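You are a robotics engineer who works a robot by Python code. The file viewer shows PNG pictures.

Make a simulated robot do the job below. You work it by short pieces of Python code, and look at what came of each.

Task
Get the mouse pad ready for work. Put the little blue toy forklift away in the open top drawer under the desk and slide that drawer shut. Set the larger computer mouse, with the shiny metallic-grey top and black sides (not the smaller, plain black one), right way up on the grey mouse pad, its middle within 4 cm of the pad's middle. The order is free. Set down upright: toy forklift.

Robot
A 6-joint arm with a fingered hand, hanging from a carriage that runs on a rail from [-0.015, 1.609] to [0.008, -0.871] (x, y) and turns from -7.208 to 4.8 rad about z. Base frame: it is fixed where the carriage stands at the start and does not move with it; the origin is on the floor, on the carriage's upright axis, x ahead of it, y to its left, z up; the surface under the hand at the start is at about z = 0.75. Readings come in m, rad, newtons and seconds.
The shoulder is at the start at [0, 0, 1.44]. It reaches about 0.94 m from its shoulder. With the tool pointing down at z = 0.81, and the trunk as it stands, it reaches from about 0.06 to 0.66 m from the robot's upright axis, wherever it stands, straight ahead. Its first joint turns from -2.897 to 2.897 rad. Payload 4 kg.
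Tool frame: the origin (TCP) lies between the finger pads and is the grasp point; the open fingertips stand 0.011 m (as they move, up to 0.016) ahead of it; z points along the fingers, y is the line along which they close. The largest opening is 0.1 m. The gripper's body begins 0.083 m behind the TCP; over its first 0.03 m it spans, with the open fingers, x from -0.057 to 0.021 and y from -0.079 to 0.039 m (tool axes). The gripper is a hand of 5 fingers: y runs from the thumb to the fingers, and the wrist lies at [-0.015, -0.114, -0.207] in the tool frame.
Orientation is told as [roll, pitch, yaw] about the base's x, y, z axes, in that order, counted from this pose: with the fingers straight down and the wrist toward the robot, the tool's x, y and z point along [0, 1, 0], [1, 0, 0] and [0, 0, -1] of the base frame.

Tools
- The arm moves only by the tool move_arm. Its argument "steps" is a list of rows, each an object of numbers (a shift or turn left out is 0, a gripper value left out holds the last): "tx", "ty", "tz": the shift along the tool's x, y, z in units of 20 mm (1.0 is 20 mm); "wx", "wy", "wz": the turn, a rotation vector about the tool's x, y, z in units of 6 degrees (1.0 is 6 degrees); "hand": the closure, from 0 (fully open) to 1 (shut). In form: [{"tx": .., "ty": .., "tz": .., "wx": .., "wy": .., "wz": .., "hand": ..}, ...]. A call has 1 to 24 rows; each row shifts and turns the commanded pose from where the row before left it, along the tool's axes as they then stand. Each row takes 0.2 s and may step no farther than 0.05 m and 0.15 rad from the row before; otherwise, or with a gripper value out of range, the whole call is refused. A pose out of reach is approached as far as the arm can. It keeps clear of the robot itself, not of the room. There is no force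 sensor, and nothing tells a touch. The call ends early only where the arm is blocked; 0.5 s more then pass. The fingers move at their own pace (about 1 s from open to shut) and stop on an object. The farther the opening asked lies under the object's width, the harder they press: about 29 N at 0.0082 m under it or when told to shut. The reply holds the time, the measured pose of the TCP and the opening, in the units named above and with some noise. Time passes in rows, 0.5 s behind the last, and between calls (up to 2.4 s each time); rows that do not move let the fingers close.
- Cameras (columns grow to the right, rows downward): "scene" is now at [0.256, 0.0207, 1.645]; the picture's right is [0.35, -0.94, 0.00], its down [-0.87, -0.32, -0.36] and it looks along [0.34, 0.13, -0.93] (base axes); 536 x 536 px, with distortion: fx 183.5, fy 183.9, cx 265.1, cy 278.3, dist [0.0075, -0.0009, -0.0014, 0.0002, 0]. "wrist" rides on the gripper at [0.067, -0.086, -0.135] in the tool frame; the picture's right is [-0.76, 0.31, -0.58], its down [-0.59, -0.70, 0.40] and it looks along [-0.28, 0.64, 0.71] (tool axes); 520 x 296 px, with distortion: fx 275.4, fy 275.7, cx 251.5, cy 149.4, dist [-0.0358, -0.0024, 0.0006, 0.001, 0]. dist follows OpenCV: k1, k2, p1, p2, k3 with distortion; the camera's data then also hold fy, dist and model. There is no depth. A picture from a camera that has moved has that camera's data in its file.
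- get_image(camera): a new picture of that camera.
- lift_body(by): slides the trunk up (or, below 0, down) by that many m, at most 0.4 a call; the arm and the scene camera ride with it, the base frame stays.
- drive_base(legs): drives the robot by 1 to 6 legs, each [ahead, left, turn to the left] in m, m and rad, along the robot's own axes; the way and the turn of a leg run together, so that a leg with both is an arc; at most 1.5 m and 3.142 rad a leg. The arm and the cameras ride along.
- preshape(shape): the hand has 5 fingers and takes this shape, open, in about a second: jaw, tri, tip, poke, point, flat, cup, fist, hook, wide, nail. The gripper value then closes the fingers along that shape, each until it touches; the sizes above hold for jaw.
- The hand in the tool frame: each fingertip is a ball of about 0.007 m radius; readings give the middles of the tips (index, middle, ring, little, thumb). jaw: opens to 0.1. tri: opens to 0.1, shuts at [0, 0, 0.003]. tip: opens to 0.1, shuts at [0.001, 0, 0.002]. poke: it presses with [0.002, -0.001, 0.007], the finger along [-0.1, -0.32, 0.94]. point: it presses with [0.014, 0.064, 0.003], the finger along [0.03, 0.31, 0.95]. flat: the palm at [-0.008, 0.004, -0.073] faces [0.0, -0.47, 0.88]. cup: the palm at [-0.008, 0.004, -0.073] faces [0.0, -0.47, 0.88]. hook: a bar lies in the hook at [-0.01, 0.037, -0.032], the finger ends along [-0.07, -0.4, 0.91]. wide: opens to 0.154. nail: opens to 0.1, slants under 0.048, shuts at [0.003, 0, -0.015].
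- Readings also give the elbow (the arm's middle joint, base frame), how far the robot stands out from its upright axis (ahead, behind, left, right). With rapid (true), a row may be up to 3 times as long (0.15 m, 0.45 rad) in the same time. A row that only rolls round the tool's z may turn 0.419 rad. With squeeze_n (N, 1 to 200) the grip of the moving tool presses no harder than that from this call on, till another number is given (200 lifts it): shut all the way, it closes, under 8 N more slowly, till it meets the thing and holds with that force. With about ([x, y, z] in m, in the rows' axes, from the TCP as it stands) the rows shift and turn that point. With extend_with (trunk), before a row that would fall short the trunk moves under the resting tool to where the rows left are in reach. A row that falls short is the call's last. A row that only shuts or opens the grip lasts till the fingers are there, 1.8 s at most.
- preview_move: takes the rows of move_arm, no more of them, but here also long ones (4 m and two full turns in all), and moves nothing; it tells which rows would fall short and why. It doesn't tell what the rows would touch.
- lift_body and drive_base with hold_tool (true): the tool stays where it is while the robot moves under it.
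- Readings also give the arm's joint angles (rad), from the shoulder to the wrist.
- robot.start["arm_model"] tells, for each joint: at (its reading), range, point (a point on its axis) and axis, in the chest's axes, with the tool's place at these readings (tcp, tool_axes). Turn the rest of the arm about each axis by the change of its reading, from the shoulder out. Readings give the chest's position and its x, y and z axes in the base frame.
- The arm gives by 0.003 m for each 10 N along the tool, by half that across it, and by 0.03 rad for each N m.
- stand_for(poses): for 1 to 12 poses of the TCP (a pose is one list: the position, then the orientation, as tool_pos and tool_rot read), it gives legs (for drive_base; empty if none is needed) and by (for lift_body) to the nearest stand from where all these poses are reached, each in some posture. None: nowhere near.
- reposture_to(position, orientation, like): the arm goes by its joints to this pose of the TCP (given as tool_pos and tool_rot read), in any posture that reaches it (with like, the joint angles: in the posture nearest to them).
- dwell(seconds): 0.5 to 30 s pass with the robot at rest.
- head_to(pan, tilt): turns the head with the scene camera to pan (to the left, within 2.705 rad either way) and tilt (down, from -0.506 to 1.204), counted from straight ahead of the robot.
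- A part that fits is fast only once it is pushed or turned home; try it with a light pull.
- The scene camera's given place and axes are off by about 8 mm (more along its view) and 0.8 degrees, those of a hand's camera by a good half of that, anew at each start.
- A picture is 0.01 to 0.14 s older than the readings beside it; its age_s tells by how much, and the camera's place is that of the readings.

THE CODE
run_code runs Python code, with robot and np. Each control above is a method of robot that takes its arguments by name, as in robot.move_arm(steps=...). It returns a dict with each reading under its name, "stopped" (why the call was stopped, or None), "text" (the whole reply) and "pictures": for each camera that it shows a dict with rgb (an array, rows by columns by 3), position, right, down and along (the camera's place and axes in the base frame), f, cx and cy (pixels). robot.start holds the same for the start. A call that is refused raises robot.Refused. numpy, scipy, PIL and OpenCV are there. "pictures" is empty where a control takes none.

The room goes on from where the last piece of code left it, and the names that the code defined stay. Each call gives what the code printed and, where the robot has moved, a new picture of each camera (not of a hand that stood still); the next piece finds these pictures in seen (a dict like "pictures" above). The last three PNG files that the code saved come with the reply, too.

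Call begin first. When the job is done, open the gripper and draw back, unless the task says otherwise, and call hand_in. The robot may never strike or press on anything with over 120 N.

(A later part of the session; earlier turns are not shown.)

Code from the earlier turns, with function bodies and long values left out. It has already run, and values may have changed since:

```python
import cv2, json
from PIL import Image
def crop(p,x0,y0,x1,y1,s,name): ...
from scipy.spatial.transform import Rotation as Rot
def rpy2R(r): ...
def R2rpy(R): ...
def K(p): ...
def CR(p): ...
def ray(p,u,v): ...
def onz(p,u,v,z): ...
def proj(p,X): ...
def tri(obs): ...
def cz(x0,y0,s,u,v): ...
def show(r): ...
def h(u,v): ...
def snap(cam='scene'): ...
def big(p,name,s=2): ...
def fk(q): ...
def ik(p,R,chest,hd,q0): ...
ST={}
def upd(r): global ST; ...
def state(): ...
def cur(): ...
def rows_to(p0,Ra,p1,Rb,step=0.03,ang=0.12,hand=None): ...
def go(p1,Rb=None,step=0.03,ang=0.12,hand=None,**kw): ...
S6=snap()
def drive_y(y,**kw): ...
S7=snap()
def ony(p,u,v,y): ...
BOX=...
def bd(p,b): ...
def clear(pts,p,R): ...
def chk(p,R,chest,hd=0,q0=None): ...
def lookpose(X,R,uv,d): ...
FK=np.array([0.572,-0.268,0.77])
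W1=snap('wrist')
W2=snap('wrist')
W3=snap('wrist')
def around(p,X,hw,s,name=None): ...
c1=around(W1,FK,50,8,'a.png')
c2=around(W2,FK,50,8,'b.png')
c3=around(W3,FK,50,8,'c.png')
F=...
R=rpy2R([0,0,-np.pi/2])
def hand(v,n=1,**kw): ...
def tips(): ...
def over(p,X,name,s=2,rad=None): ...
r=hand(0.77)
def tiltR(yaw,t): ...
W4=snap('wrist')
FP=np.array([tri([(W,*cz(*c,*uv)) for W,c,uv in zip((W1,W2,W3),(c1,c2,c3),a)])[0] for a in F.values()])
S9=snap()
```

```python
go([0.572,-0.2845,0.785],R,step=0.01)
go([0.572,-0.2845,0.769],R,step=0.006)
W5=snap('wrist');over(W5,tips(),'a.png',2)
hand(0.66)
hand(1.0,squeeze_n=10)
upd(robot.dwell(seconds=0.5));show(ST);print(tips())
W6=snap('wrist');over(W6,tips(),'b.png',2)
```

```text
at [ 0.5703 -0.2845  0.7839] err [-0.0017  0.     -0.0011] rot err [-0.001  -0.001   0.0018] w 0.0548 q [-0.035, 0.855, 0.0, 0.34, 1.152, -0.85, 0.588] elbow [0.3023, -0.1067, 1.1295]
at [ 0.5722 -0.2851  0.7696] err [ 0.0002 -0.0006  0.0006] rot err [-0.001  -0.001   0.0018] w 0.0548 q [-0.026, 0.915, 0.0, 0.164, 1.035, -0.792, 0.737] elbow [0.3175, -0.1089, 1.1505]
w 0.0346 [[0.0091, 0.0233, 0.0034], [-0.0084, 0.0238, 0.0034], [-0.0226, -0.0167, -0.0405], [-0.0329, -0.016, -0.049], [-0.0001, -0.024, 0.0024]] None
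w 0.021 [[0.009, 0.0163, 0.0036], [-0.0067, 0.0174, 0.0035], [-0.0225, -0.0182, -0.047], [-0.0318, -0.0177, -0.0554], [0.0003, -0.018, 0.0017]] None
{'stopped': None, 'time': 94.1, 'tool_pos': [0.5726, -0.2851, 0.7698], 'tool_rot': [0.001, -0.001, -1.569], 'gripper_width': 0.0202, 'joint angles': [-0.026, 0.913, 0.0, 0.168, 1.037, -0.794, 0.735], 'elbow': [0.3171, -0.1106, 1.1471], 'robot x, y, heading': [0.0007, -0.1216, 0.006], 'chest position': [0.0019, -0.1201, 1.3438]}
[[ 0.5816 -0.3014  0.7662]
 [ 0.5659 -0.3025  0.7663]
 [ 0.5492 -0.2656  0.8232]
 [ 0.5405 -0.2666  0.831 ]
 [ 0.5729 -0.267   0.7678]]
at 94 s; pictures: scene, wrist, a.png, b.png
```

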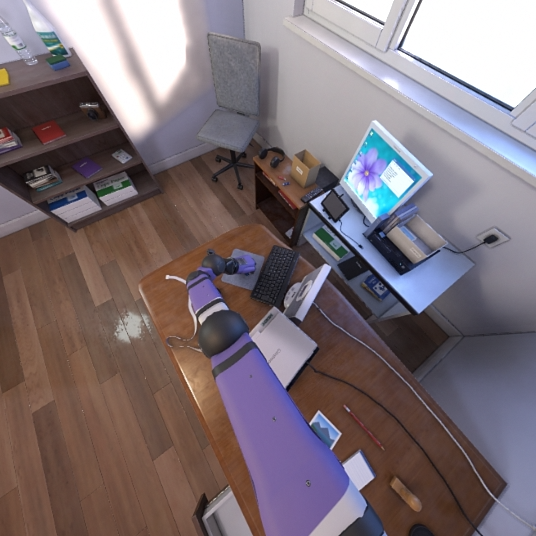

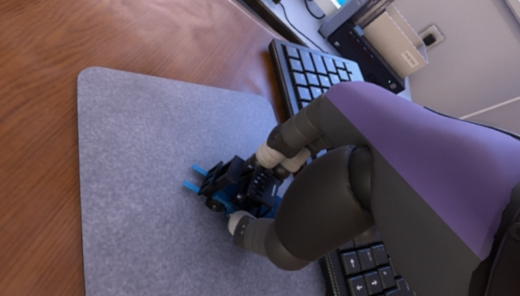

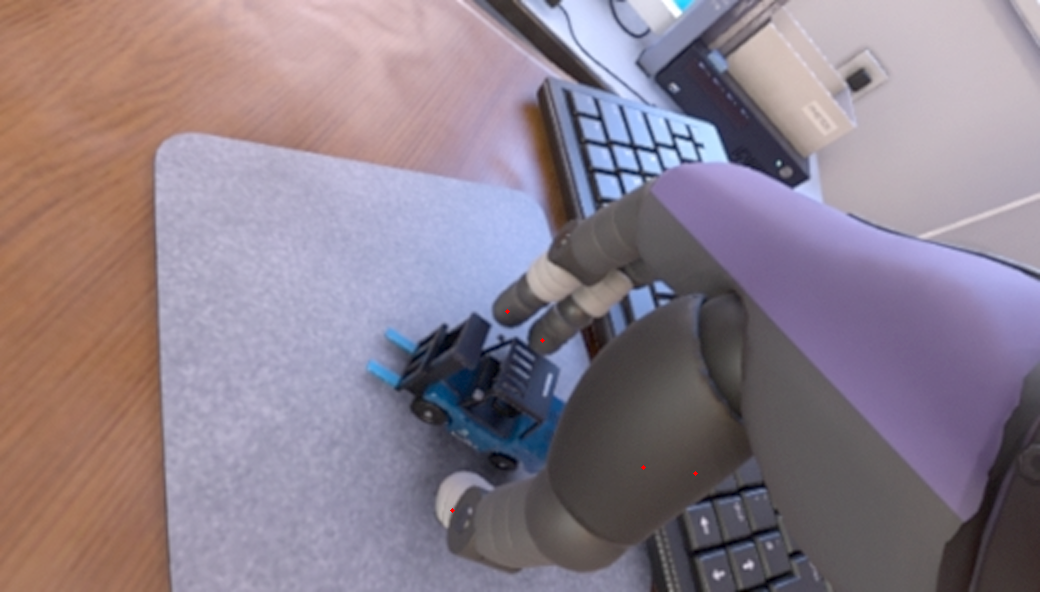

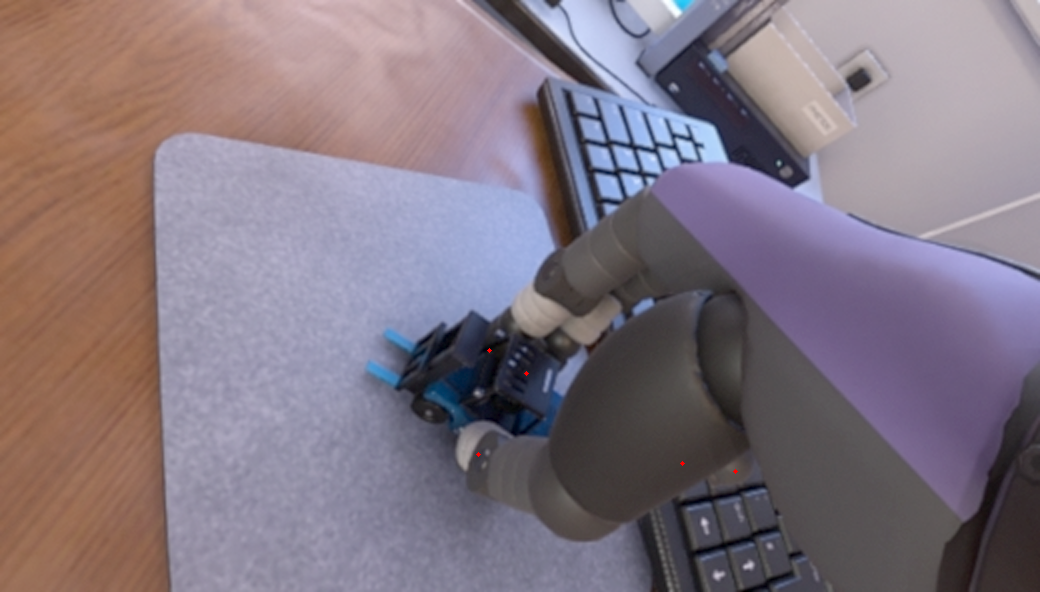

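```python
go([0.570,-0.285,0.81],R,step=0.008)
W7=snap('wrist');big(W7,'a.png')
```

```text
at [ 0.5692 -0.2833  0.809 ] err [-0.0008  0.0017 -0.001 ] rot err [ 0.003   0.006  -0.0082] w 0.0199 q [-0.038, 0.838, 0.0, 0.473, 1.295, -0.899, 0.415] elbow [0.2989, -0.1047, 1.1251]
at 96 s; pictures: scene, wrist, a.png
```

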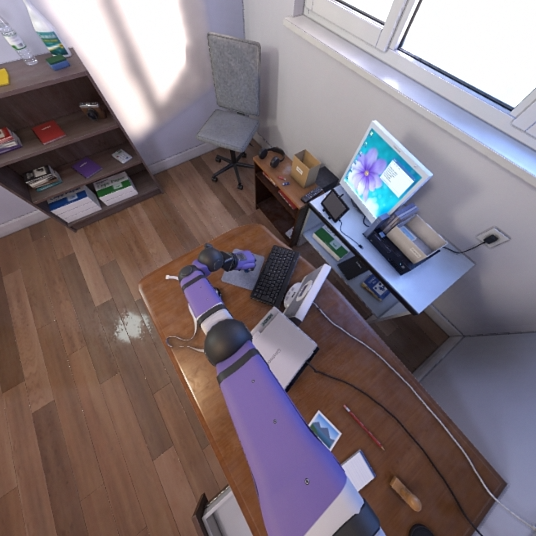

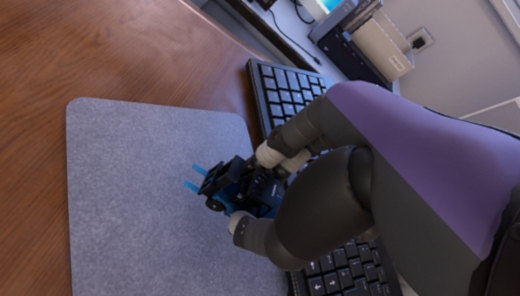

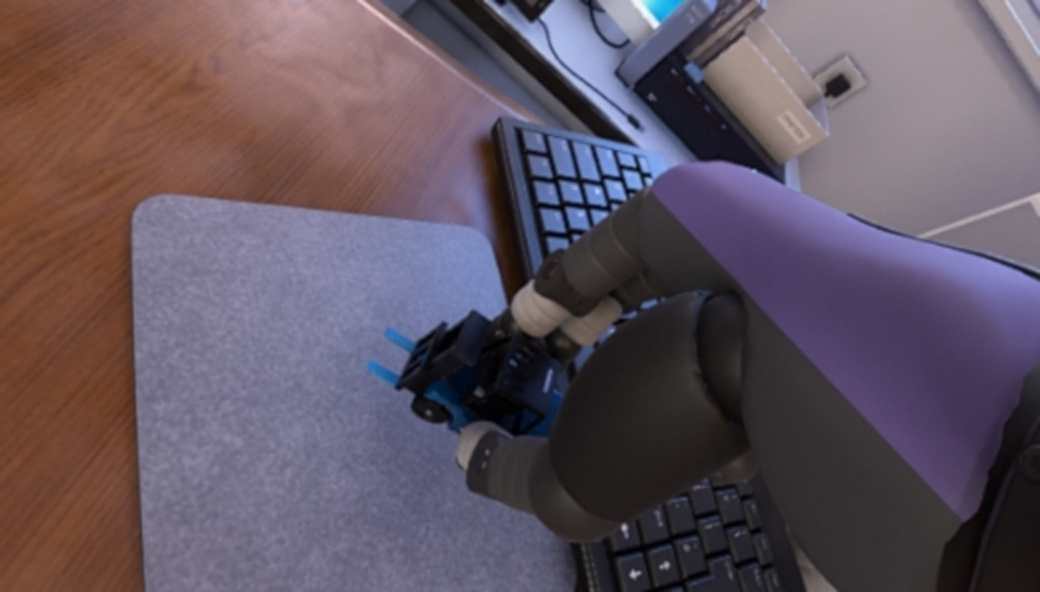

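```python
upd(robot.lift_body(by=0.15));show(ST)
drive_y(0.75);show(ST)
BOX['front']=([-0.48,0.355,0.49],[-0.065,0.42,0.595]);BOX['cab']=([-0.48,-0.3,0],[-0.06,0.125,0.63])
q=ST['joint angles']
for p,cz_ in [([0.45,0.5,0.92],1.49),([0.3,0.38,0.88],1.49),([0.1,0.32,0.86],1.49),([-0.2,0.28,0.85],1.49),([-0.2,0.28,0.85],1.40),([-0.2,0.27,0.65],1.2),([-0.2,0.26,0.52],1.2),([-0.2,0.26,0.52],1.15)]:
    q=chk(p,R,[-0.007,0.75,cz_],q0=q)
```

```text
{'stopped': None, 'time': 98.3, 'tool_pos': [0.5703, -0.2835, 0.959], 'tool_rot': [-0.008, 0.001, -1.58], 'gripper_width': 0.0199, 'joint angles': [-0.04, 0.84, 0.0, 0.478, 1.304, -0.901, 0.405], 'elbow': [0.3032, -0.1082, 1.2726], 'robot x, y, heading': [0.0007, -0.1216, 0.006], 'chest position': [0.0006, -0.1213, 1.4902]}
{'stopped': None, 'time': 103.0, 'tool_pos': [0.5611, 0.5956, 0.9598], 'tool_rot': [-0.007, 0.002, -1.584], 'gripper_width': 0.0199, 'joint angles': [-0.04, 0.84, 0.0, 0.478, 1.304, -0.901, 0.405], 'elbow': [0.2931, 0.7711, 1.2713], 'robot x, y, heading': [-0.0034, 0.7586, -0.001], 'chest position': [-0.0078, 0.7615, 1.492]}
[0.45 0.5  0.92] q [ 0.13  0.45  0.    1.1   1.4  -0.92  0.04] e 0.0 {'printer': 0.491, 'lamp': 0.747, 'desk': 0.392, 'wall': 0.473, 'mug': 0.806, 'front': 0.614, 'cab': 0.694}
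[0.3  0.38 0.88] q [ 0.55  0.15  0.    1.41  1.01 -0.92  0.02] e 0.0 {'printer': 0.35, 'lamp': 0.62, 'desk': 0.275, 'wall': 0.473, 'mug': 0.654, 'front': 0.47, 'cab': 0.513}
[0.1  0.32 0.86] q [ 1.21 -0.08  0.    1.62  0.35 -0.89  0.02] e 0.0 {'printer': 0.29, 'lamp': 0.575, 'desk': 0.22, 'wall': 0.473, 'mug': 0.448, 'front': 0.345, 'cab': 0.37}
[-0.2   0.28  0.85] q [ 2.2   0.17  0.    1.28 -0.55 -0.83 -0.1 ] e 0.0 {'printer': 0.35, 'lamp': 0.667, 'desk': 0.189, 'wall': 0.275, 'mug': 0.192, 'front': 0.309, 'cab': 0.315}
[-0.2   0.28  0.85] q [ 2.24  0.18  0.    1.56 -0.86 -1.05  0.22] e 0.0 {'printer': 0.35, 'lamp': 0.667, 'desk': 0.189, 'wall': 0.26, 'mug': 0.192, 'front': 0.309, 'cab': 0.315}
[-0.2   0.27  0.65] q [ 2.22  0.2   0.    1.53 -0.82 -1.05  0.2 ] e 0.0 {'printer': 0.343, 'lamp': 0.659, 'desk': 0.07, 'wall': 0.261, 'mug': 0.167, 'front': 0.118, 'cab': 0.154}
[-0.2   0.26  0.52] q [ 2.15  0.26  0.    1.04 -0.44 -0.68 -0.2 ] e 0.0 {'printer': 0.357, 'lamp': 0.663, 'desk': 0.092, 'wall': 0.275, 'mug': 0.196, 'front': 0.023, 'cab': 0.105}
[-0.2   0.26  0.52] q [ 2.17  0.22  0.    1.26 -0.53 -0.84 -0.08] e 0.0 {'printer': 0.357, 'lamp': 0.663, 'desk': 0.092, 'wall': 0.275, 'mug': 0.196, 'front': 0.023, 'cab': 0.105}
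at 103 s; pictures: scene, wrist
```

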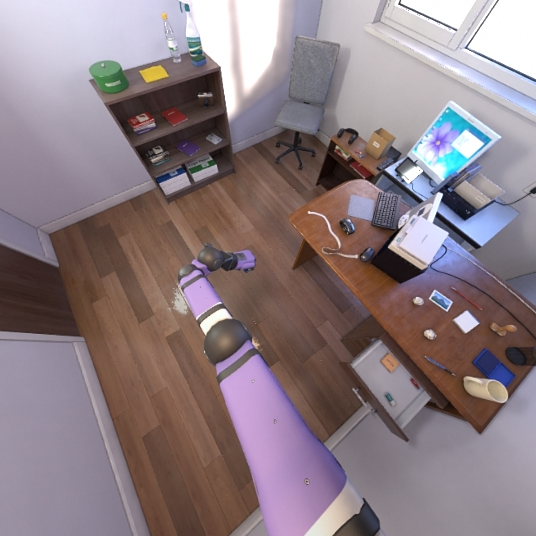

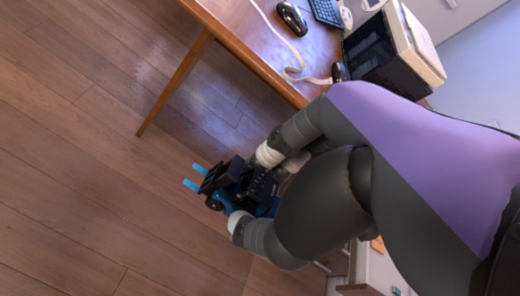

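```python
for p in ([0.45,0.5,0.92],[0.3,0.38,0.88],[0.1,0.33,0.86],[-0.2,0.32,0.85]): go(p,R)
upd(robot.drive_base(legs=[[0,0,-0.9]],hold_tool=True));show(ST)
upd(robot.head_to(pan=-0.9,tilt=1.2))
go([-0.2,0.32,0.85],R)
upd(robot.lift_body(by=-0.15));show(ST)
D1=snap('wrist');big(D1,'a.png')
S10=snap();around(S10,[-0.25,0.27,0.55],90,5,'b.png')
```

```text
at [0.4503 0.4999 0.9208] err [ 0.0003 -0.0001  0.0008] rot err [ 0.003  -0.002  -0.0002] w 0.0194 q [0.161, 0.454, 0.0, 1.084, 1.37, -0.922, 0.058] elbow [0.1865, 0.7303, 1.1728]
at [0.2974 0.3816 0.8796] err [-0.0026  0.0016 -0.0004] rot err [-0.001   0.     -0.0012] w 0.019 q [0.579, 0.157, 0.0, 1.388, 0.97, -0.909, 0.03] elbow [0.0745, 0.7098, 1.1308]
at [0.1025 0.3281 0.86  ] err [ 0.0025 -0.0019  0.    ] rot err [-0.001   0.     -0.0012] w 0.019 q [1.206, -0.072, 0.0, 1.6, 0.353, -0.883, 0.021] elbow [-0.0017, 0.7514, 1.1156]
at [-0.1992  0.3187  0.8492] err [ 0.0008 -0.0013 -0.0008] rot err [-0.003   0.     -0.0012] w 0.0183 q [2.253, 0.106, 0.0, 1.361, -0.6, -0.84, -0.101] elbow [-0.0544, 0.7, 1.1249]
{'stopped': None, 'time': 119.2, 'tool_pos': [-0.2043, 0.3208, 0.8494], 'tool_rot': [-0.001, 0.003, -1.575], 'gripper_width': 0.0198, 'joint angles': [1.351, 0.112, 0.0, 1.356, -0.602, -0.848, -0.099], 'elbow': [-0.0571, 0.7001, 1.1281], 'robot x, y, heading': [-0.003, 0.7607, -0.905], 'chest position': [-0.0077, 0.7618, 1.492]}
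at [-0.2     0.3193  0.8497] err [ 0.     -0.0007 -0.0003] rot err [ 0.003   0.001  -0.0042] w 0.0203 q [1.34, 0.106, 0.0, 1.363, -0.593, -0.848, -0.098] elbow [-0.0549, 0.7, 1.1281]
{'stopped': None, 'time': 123.4, 'tool_pos': [-0.1999, 0.3196, 0.7002], 'tool_rot': [-0.001, 0.003, -1.575], 'gripper_width': 0.0199, 'joint angles': [1.34, 0.106, 0.0, 1.363, -0.595, -0.848, -0.098], 'elbow': [-0.0548, 0.7002, 0.9789], 'robot x, y, heading': [-0.003, 0.7607, -0.905], 'chest position': [-0.0066, 0.7616, 1.3417]}
b.png 223 194 5
at 123 s; pictures: scene, wrist, a.png, b.png
```

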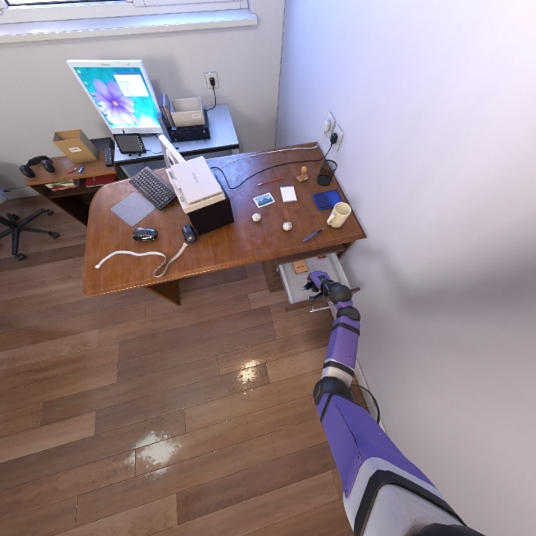

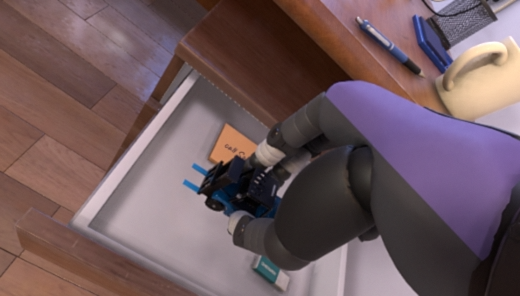

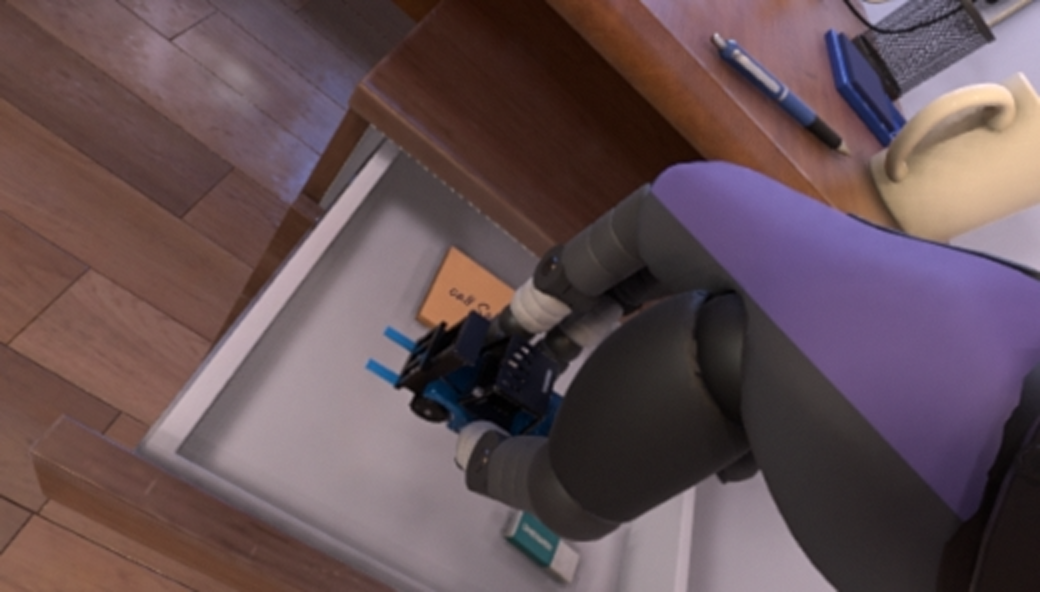

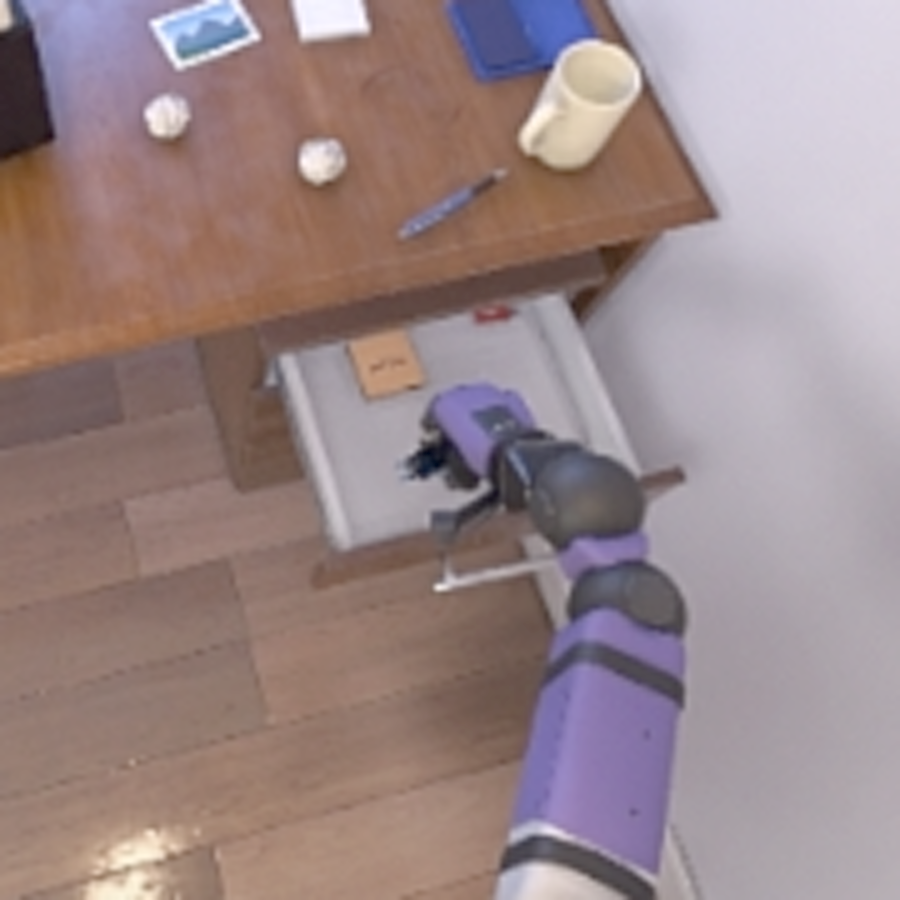

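```python
upd(robot.lift_body(by=-0.06))
go([-0.30,0.30,0.64],R);D2=snap('wrist');big(D2,'a.png')
go([-0.28,0.25,0.58],R,step=0.015);D3=snap('wrist');big(D3,'b.png')
```

```text
at [-0.3016  0.3005  0.6427] err [-0.0016  0.0005  0.0027] rot err [0.003  0.002  0.0038] w 0.0199 q [1.497, 0.356, 0.0, 1.018, -0.677, -0.785, -0.208] elbow [-0.1301, 0.6495, 0.9473]
at [-0.2792  0.249   0.5787] err [ 0.0008 -0.001  -0.0013] rot err [-0.004   0.003   0.0028] w 0.0199 q [1.354, 0.661, 0.0, 0.251, -0.421, -0.351, -0.433] elbow [-0.1698, 0.5611, 1.0112]
at 128 s; pictures: scene, wrist, a.png, b.png
```

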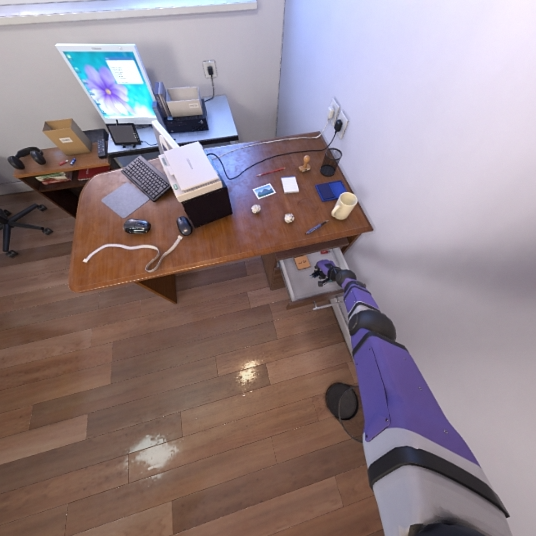

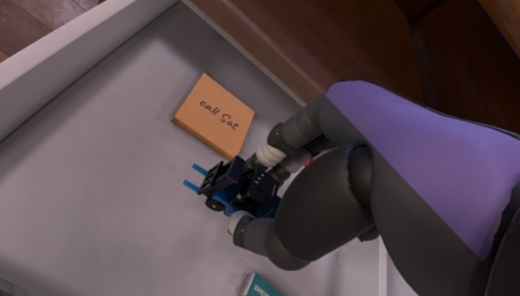

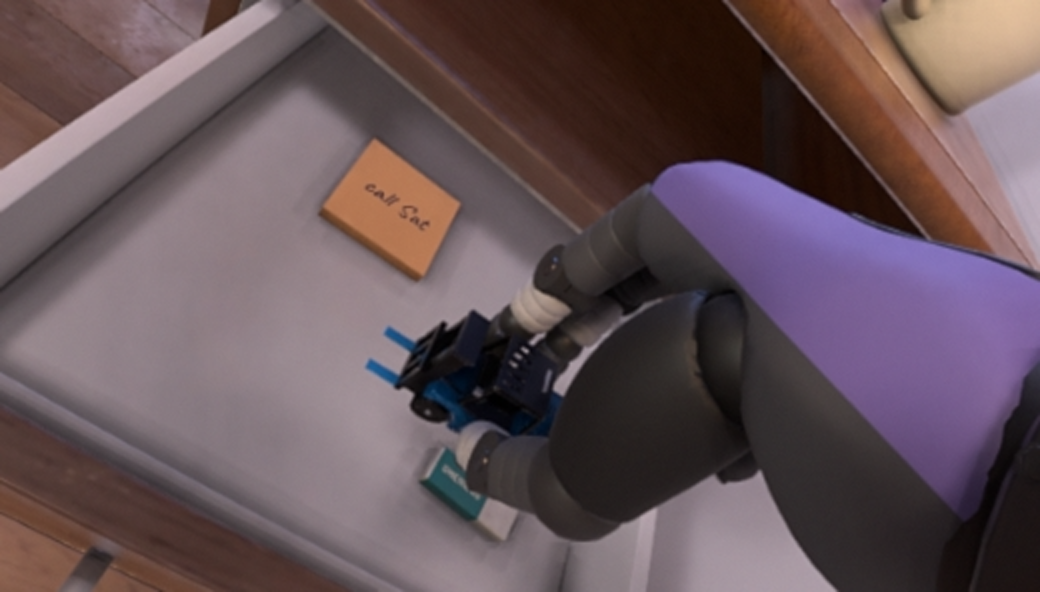

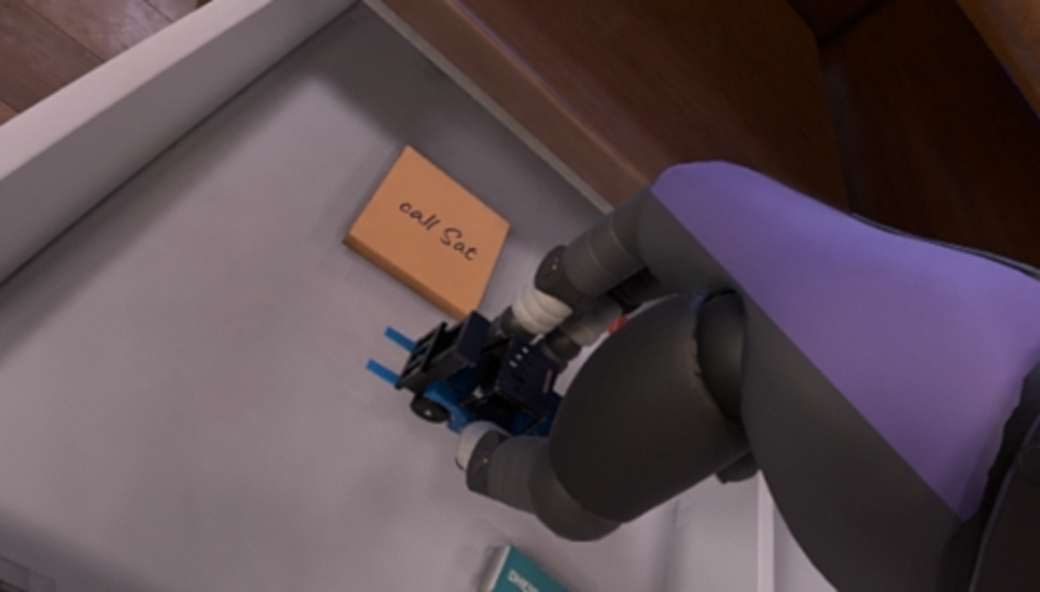

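```python
upd(robot.lift_body(by=-0.13,hold_tool=True));show(ST)
go([-0.19,0.25,0.58],R,step=0.015);D4=snap('wrist');big(D4,'a.png')
for n,a in dict(far=((451,245),(374,138),(408,145)),nearTop=((417,315),(322,207),(347,233)),nearBot=((414,320),(318,214),(342,242))).items():
    print(n,tri([(D,*h(*uv)) for D,uv in zip((D1,D2,D3),a)]))
print('far2',tri([(D2,*h(461,205)),(D3,*h(511,224))]))
print('er',tri([(D1,*h(504,536)),(D2,*h(420,481))]))
around(D2,[-0.21,0.15,0.515],50,8,'b.png');around(D3,[-0.21,0.15,0.515],50,8,'c.png')
```

```text
{'stopped': None, 'time': 131.0, 'tool_pos': [-0.279, 0.2488, 0.5792], 'tool_rot': [0.002, -0.006, -1.569], 'gripper_width': 0.0196, 'joint angles': [1.4, 0.403, 0.0, 1.159, -0.735, -0.915, -0.003], 'elbow': [-0.131, 0.6297, 0.828], 'robot x, y, heading': [-0.003, 0.7607, -0.905], 'chest position': [-0.0065, 0.7603, 1.1535]}
at [-0.1921  0.2516  0.5784] err [-0.0021  0.0016 -0.0016] rot err [ 0.004  -0.005  -0.0062] w 0.0196 q [1.234, 0.246, 0.0, 1.393, -0.623, -0.984, 0.073] elbow [-0.0744, 0.6551, 0.8021]
far (array([-0.207 ,  0.0785,  0.485 ]), [array([ 0.5, -0.2]), array([-0. ,  0.1]), array([-0.7,  0.2])])
nearTop (array([-0.2111,  0.158 ,  0.4842]), [array([ 0.6, -0.6]), array([-0.5,  0.4]), array([-0.4,  0.4])])
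nearBot (array([-0.2118,  0.1608,  0.4797]), [array([ 0.5, -0.4]), array([-0.4,  0.4]), array([-0.3,  0.2])])
far2 (array([-0.2856,  0.0798,  0.4907]), [array([ 0.1, -0.4]), array([-0.2,  0.5])])
er (array([-0.3545,  0.2669,  0.4699]), [array([-0.1,  0. ]), array([ 0. , -0.1])])
b.png 121 36 8
c.png 138 44 8
at 133 s; pictures: scene, wrist, a.png, b.png, c.png
```

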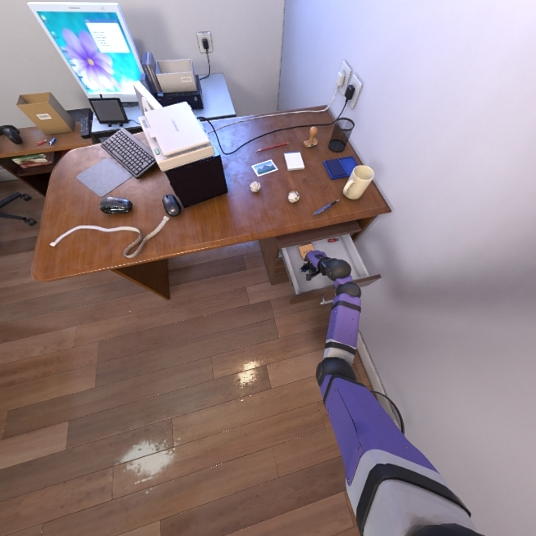

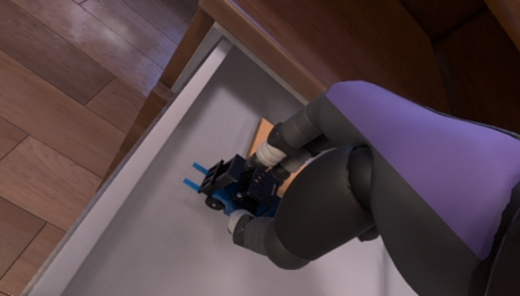

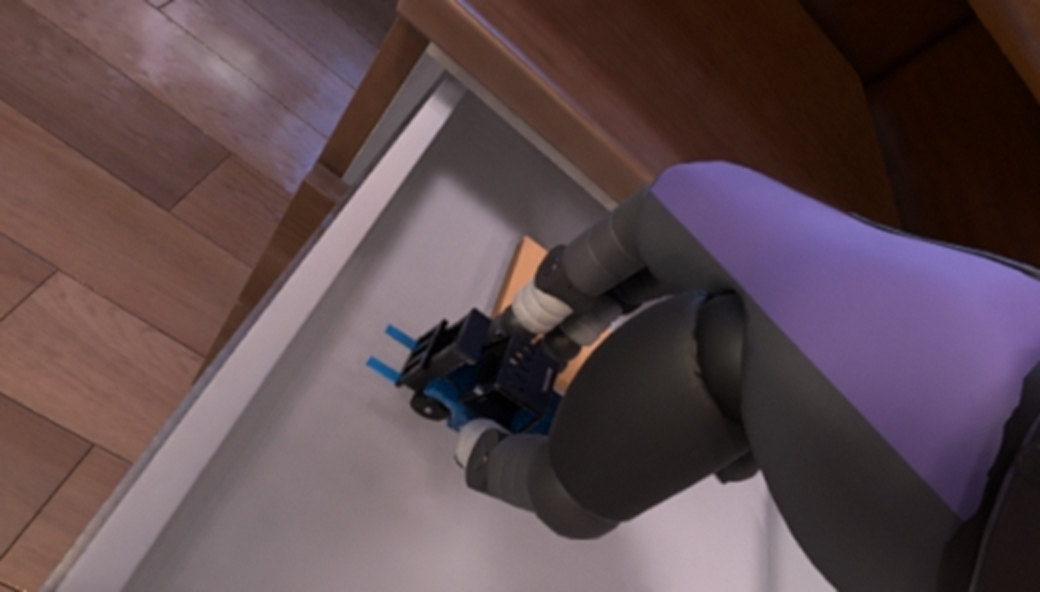

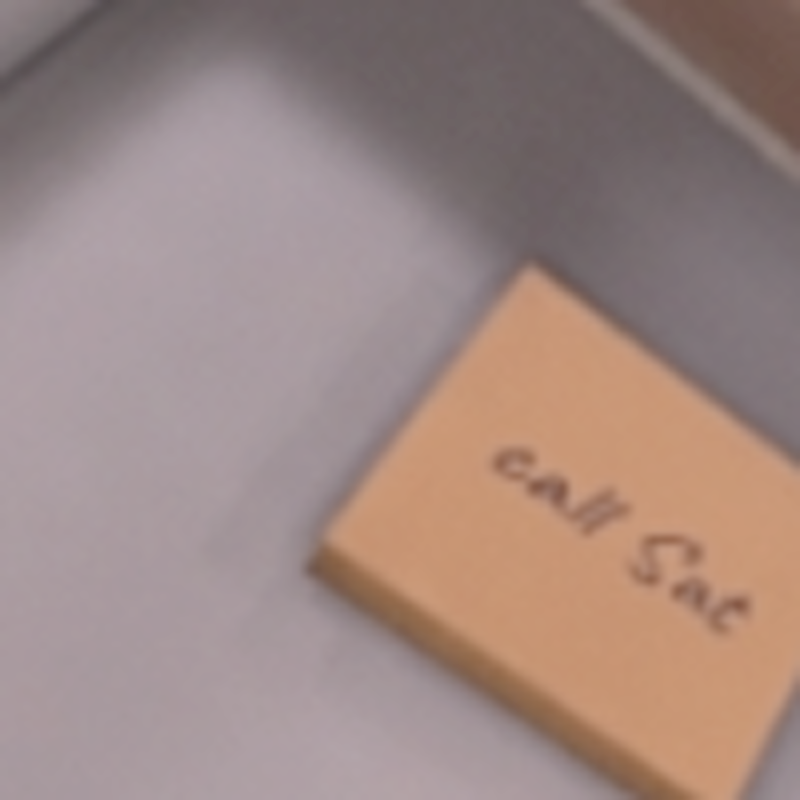

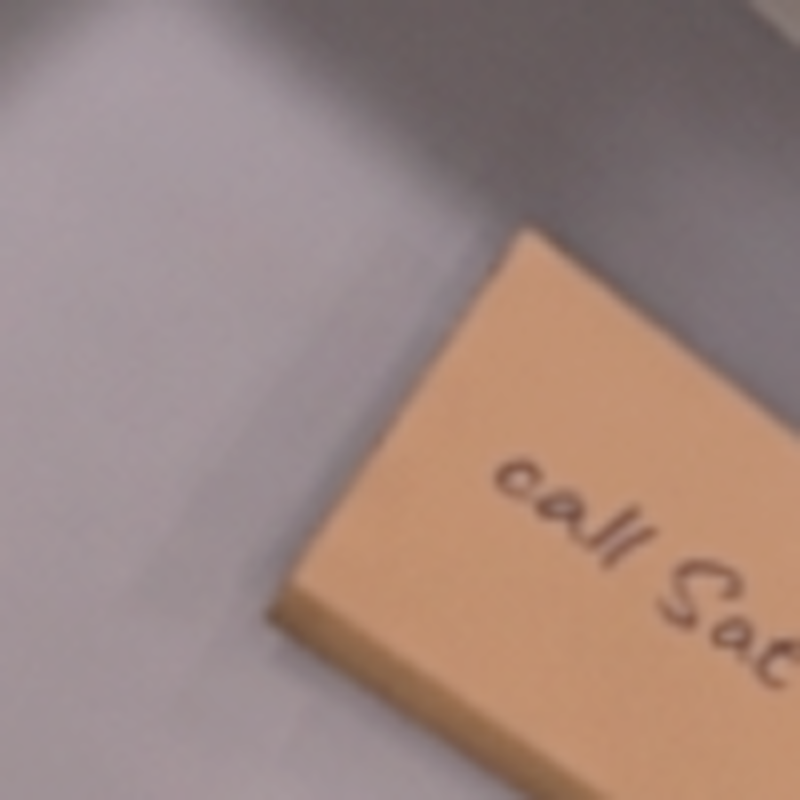

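```python
print('far',tri([(D1,*h(451,245)),(D2,*cz(121,36,8,530,260)),(D3,*cz(138,44,8,527,224)),(D4,*h(525,235))]))
print('cab corner bottom',tri([(D1,*h(350,106)),(D4,*h(397,10))]))
print('cab side/inner',tri([(D1,*h(371,125)),(D4,*h(431,43))]))
print('lower front corner',tri([(D1,*h(302,195)),(D4,*h(318,165))]))
print('front corner',tri([(D1,*h(31,449)),(S6,*cz(240,270,6,138,524)),(S7,*cz(230,160,6,211,578))]))
for z in (0.55,0.56,0.57,0.58): print(z,onz(D1,*h(31,449),z),onz(D1,*h(64,415),z),onz(D1,*h(176,452),z-0.015),onz(D2,*h(0,408),z),onz(D2,*h(340,590),z))
go([-0.275,0.24,0.53],R,step=0.012);D5=snap('wrist');big(D5,'a.png')
around(D5,[-0.21,0.12,0.485],60,7,'b.png')
```

```text
far (array([-0.2066,  0.0842,  0.491 ]), [array([0.8, 0.2]), array([-0.4,  0.1]), array([-0.4,  0.1]), array([-0.4, -0.5])])
cab corner bottom (array([-0.0841,  0.1213,  0.5747]), [array([-0.1, -0. ]), array([0.1, 0.1])])
cab side/inner (array([-0.1019,  0.1215,  0.5737]), [array([0.3, 0.2]), array([-0.4, -0.4])])
lower front corner (array([-0.0845,  0.1047,  0.448 ]), [array([0.2, 0.1]), array([-0.3, -0.2])])
front corner (array([-0.0752,  0.3738,  0.5778]), [array([-20.3,  -7.8]), array([ 1.2, -1.4]), array([2.1, 0.8])])
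0.55 [-0.0842  0.3685  0.55  ] [-0.0846  0.3518  0.55  ] [-0.1298  0.3394  0.535 ] [-0.1815  0.3516  0.55  ] [-0.3114  0.3503  0.55  ]
0.56 [-0.0858  0.3697  0.56  ] [-0.0863  0.3536  0.56  ] [-0.1298  0.3415  0.545 ] [-0.1838  0.3531  0.56  ] [-0.308   0.3518  0.56  ]
0.57 [-0.0875  0.3709  0.57  ] [-0.0879  0.3554  0.57  ] [-0.1299  0.3437  0.555 ] [-0.1862  0.3546  0.57  ] [-0.3046  0.3534  0.57  ]
0.58 [-0.0891  0.3722  0.58  ] [-0.0895  0.3572  0.58  ] [-0.1299  0.3458  0.565 ] [-0.1885  0.3561  0.58  ] [-0.3012  0.3549  0.58  ]
at [-0.2738  0.2382  0.5333] err [ 0.0012 -0.0018  0.0033] rot err [-0.001   0.006   0.0058] w 0.0193 q [1.354, 0.436, 0.0, 0.956, -0.569, -0.778, -0.164] elbow [-0.129, 0.6146, 0.8292]
b.png 149 16 7
at 135 s; pictures: scene, wrist, a.png, b.png
```

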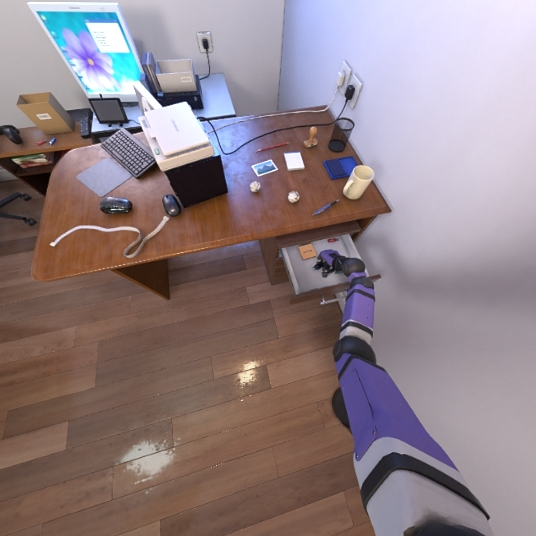

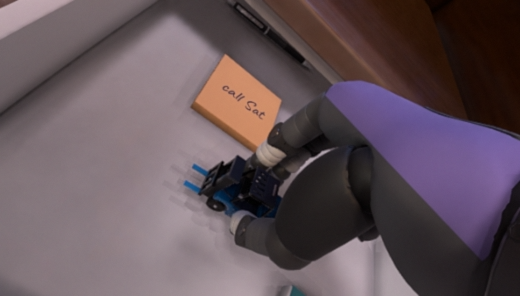

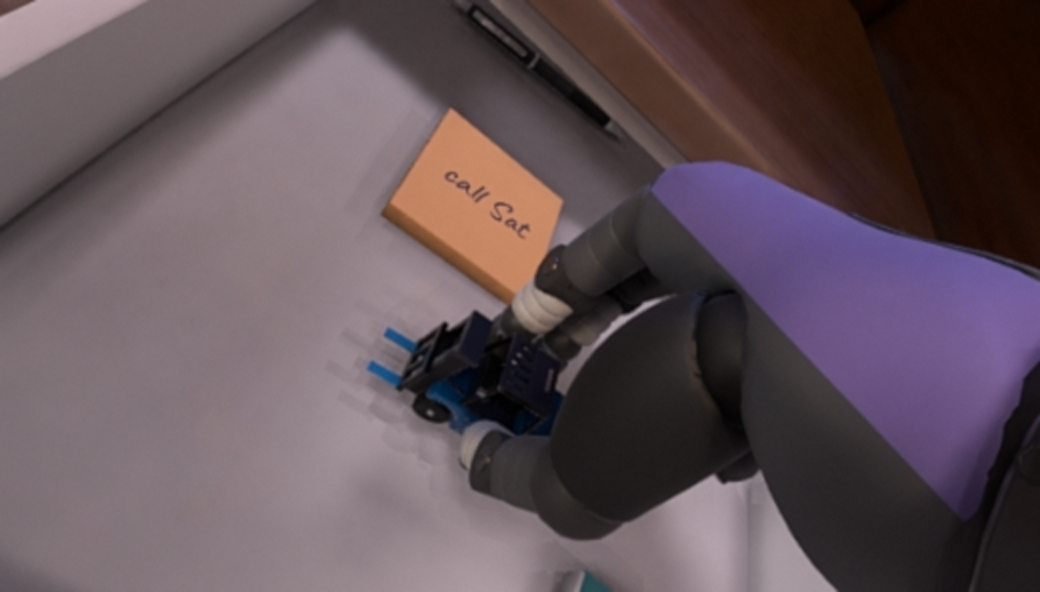

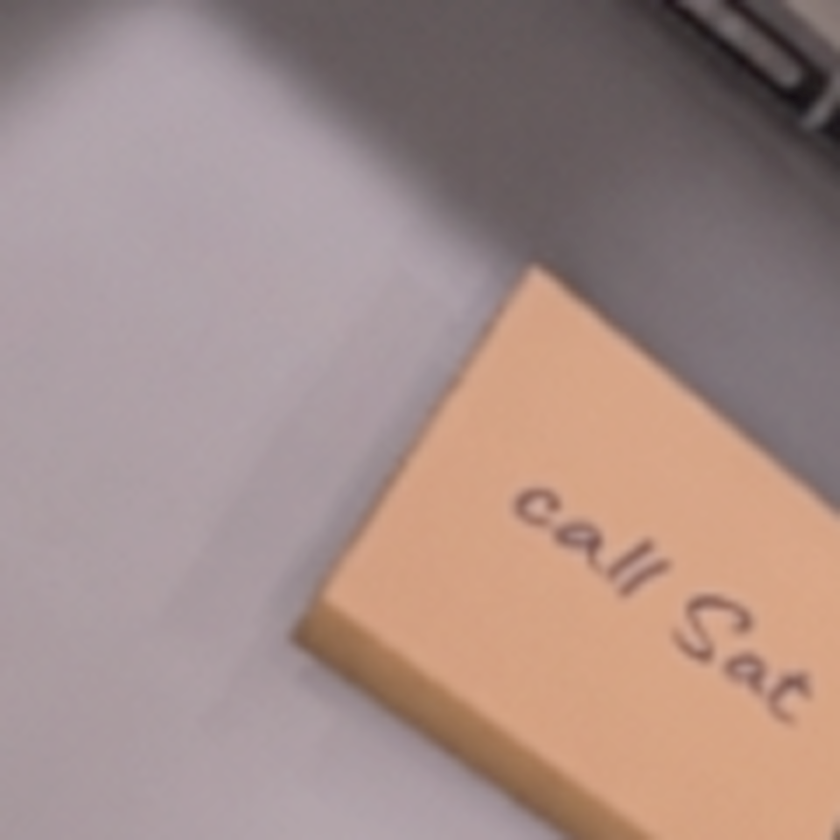

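```python
print('far',tri([(D1,*h(451,245)),(D2,*cz(121,36,8,530,260)),(D3,*cz(138,44,8,527,224)),(D4,*h(525,235)),(D5,*cz(149,16,7,535,261))]))
print('nearTop',tri([(D1,*h(417,315)),(D2,*cz(121,36,8,326,541)),(D3,*cz(138,44,8,292,580)),(D5,*cz(149,16,7,323,594))]))
print('nearBot',tri([(D1,*h(414,320)),(D2,*cz(121,36,8,305,568)),(D3,*cz(138,44,8,266,614)),(D5,*cz(149,16,7,291,636))]))
print('far2',tri([(D2,*h(461,205)),(D3,*h(511,224)),(D5,*h(563,201))]))
for z in (0.485,0.49,0.495):
    a=onz(D5,*cz(149,16,7,535,261),z);b=onz(D5,*cz(149,16,7,323,594),z);c=onz(D5,*h(563,201),z)
    print(z,np.linalg.norm(a-b),np.linalg.norm(a-c),b)
for D in (D1,D2,D3,D4,D5): print(D['position'],D['along'],D['age_s'])
print([ (upd(robot.dwell(seconds=0.5))['tool_pos'],ST['tool_rot']) for i in range(3)])
print(snap('wrist')['position'])
```

```text
far (array([-0.2067,  0.084 ,  0.4908]), [array([0.9, 0.2]), array([-0.3,  0.2]), array([-0.2,  0.1]), array([-0.3, -0.5]), array([-0.4, -0.2])])
nearTop (array([-0.2115,  0.1581,  0.4855]), [array([ 1.2, -0.7]), array([-0.5,  0.2]), array([-0.4,  0.3]), array([-1. ,  0.5])])
nearBot (array([-0.2118,  0.1612,  0.4805]), [array([ 0.6, -0.5]), array([-0.3,  0.4]), array([-0.3,  0.4]), array([-0.3, -0.3])])
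far2 (array([-0.2858,  0.079 ,  0.4899]), [array([ 0.2, -0.3]), array([-0.2,  0.6]), array([ 0. , -0.2])])
0.485 0.08087425072890796 0.08098757534490447 [-0.212   0.1564  0.485 ]
0.49 0.07864385219805009 0.07875405147990432 [-0.2118  0.1611  0.49  ]
0.495 0.07641345366719214 0.0765205276149042 [-0.2117  0.1657  0.495 ]
[-0.1313  0.4037  0.8352] [-0.287  -0.6369 -0.7156] 0.066
[-0.2343  0.3854  0.7773] [-0.2839 -0.6394 -0.7146] 0.092
[-0.2113  0.3352  0.7133] [-0.2861 -0.6447 -0.7089] 0.092
[-0.1237  0.3351  0.7131] [-0.2825 -0.6372 -0.7171] 0.097
[-0.207   0.3246  0.6663] [-0.2826 -0.644  -0.7109] 0.093
[([-0.2735, 0.2381, 0.5333], [-0.006, -0.001, -1.567]), ([-0.2735, 0.2382, 0.5333], [-0.006, -0.001, -1.567]), ([-0.2735, 0.2382, 0.5333], [-0.006, -0.001, -1.567])]
[-0.2052  0.3235  0.6665]
at 136 s; pictures: scene, wrist
```

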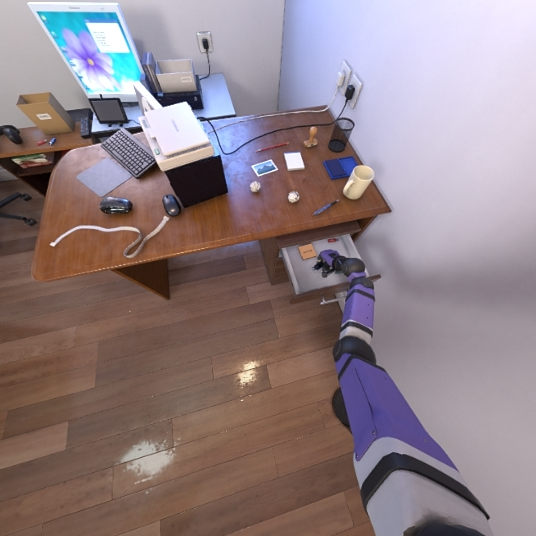

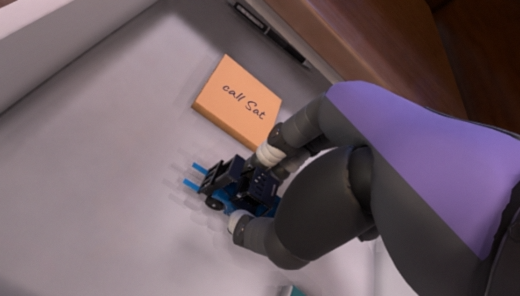

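```python
def rel(d,n=1,**kw):
    p,Rr=cur();t=Rr.T@np.array(d)/n/0.02
    r=upd(robot.move_arm(steps=[dict(tx=float(t[0]),ty=float(t[1]),tz=float(t[2]))]*n,**kw))
    print(r['tool_pos'],r['tool_rot'],r['gripper_width'],r['stopped']);return r
go([-0.25,0.24,0.515],R,step=0.008)
ims=[]
def fcrop():
    w=snap('wrist');im=cv2.resize(w['rgb'][140:250,160:290],None,fx=4,fy=4,interpolation=cv2.INTER_CUBIC)
    im=(255*(im/255.)**0.7).astype(np.uint8);cv2.putText(im,str(ST['tool_pos'][2]),(5,20),0,0.7,(255,0,0),2);ims.append(im);return w
fcrop()
for dz in(0.005,0.004,0.003):
    rel([0,0,-dz]);D6=fcrop()
Image.fromarray(np.vstack([np.hstack(ims[:2]),np.hstack(ims[2:])])).save('a.png')
```

```text
at [-0.2497  0.2396  0.5138] err [ 0.0003 -0.0004 -0.0012] rot err [-0.001   0.006   0.0038] w 0.0195 q [1.309, 0.398, 0.0, 0.958, -0.513, -0.742, -0.182] elbow [-0.1145, 0.6194, 0.8243]
[-0.25, 0.239, 0.5092] [-0.006, -0.001, -1.565] 0.0196 None
[-0.2502, 0.2367, 0.5071] [-0.006, -0.006, -1.568] 0.0182 None
[-0.2506, 0.24, 0.5035] [-0.004, -0.004, -1.568] 0.0181 None
at 140 s; pictures: scene, wrist, a.png
```

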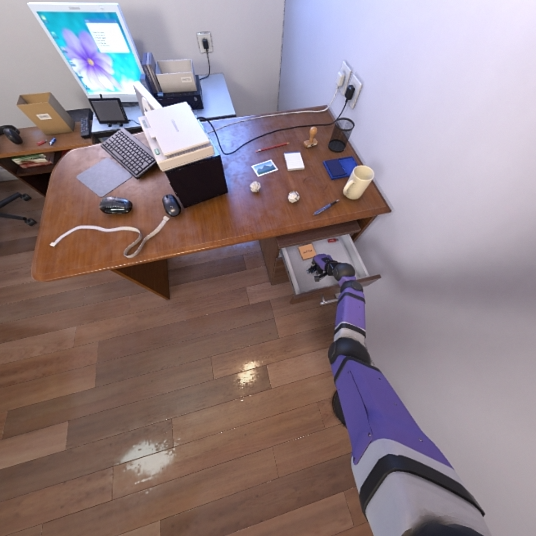

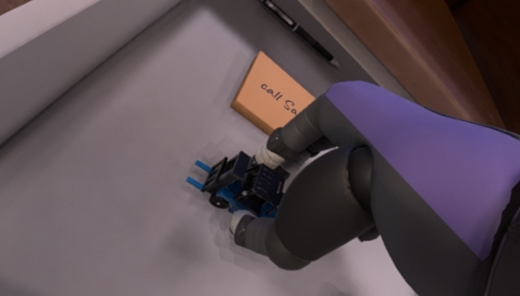

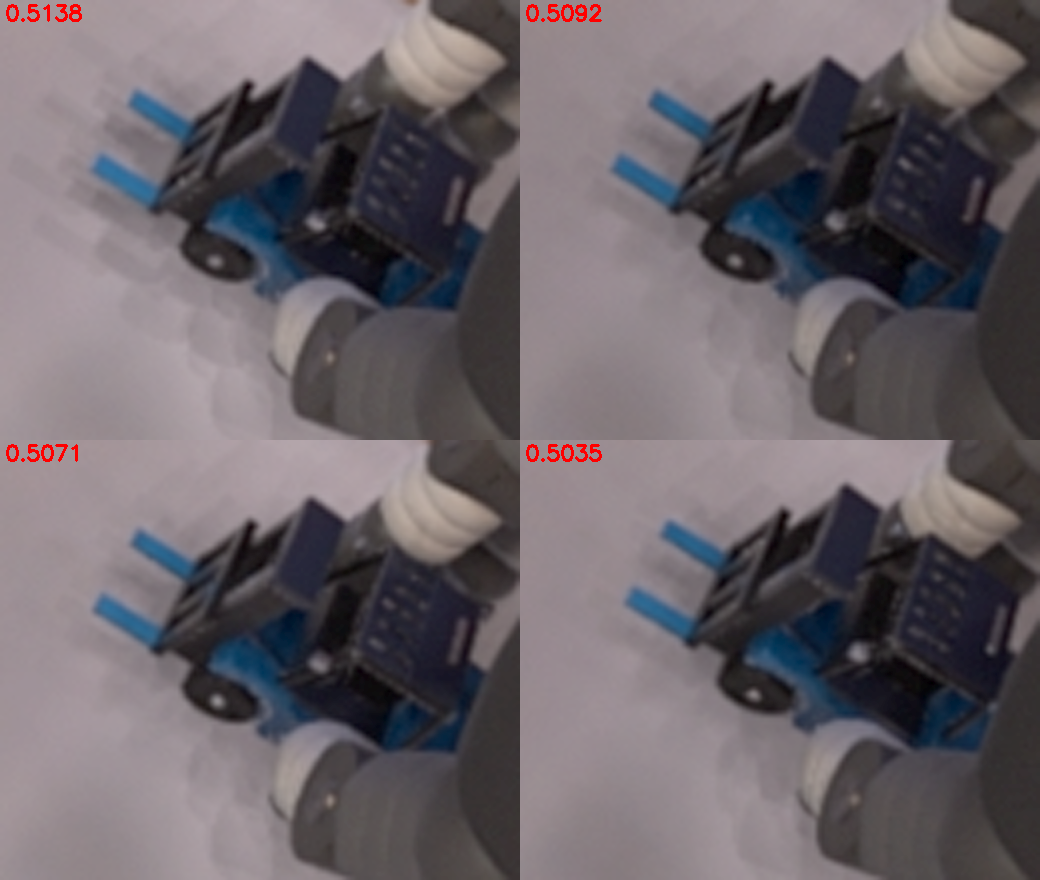

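```python
rel([0,0,0.001])
hand(0.76);hand(0.68);hand(0.55)
D7=snap('wrist');big(D7,'a.png')
rel([0,0,0.06],n=6)
D8=snap('wrist');big(D8,'b.png')
```

```text
[-0.2501, 0.2385, 0.503] [-0.003, -0.003, -1.567] 0.0181 None
w 0.023 [[0.009, 0.0173, 0.0036], [-0.0093, 0.018, 0.0031], [-0.0227, -0.0188, -0.054], [-0.032, -0.0173, -0.0632], [-0.0003, -0.0183, 0.0016]] None
w 0.0347 [[0.009, 0.0224, 0.0035], [-0.0089, 0.0231, 0.0029], [-0.0241, -0.017, -0.0433], [-0.0327, -0.016, -0.0489], [0.0001, -0.0265, 0.0026]] None
w 0.0495 [[0.0089, 0.0293, 0.003], [-0.009, 0.0298, 0.0036], [-0.0241, -0.0165, -0.0417], [-0.0336, -0.0155, -0.0492], [0.0004, -0.0341, 0.0028]] None
[-0.2495, 0.2386, 0.5632] [-0.003, -0.003, -1.565] 0.0468 None
at 146 s; pictures: scene, wrist, a.png, b.png
```

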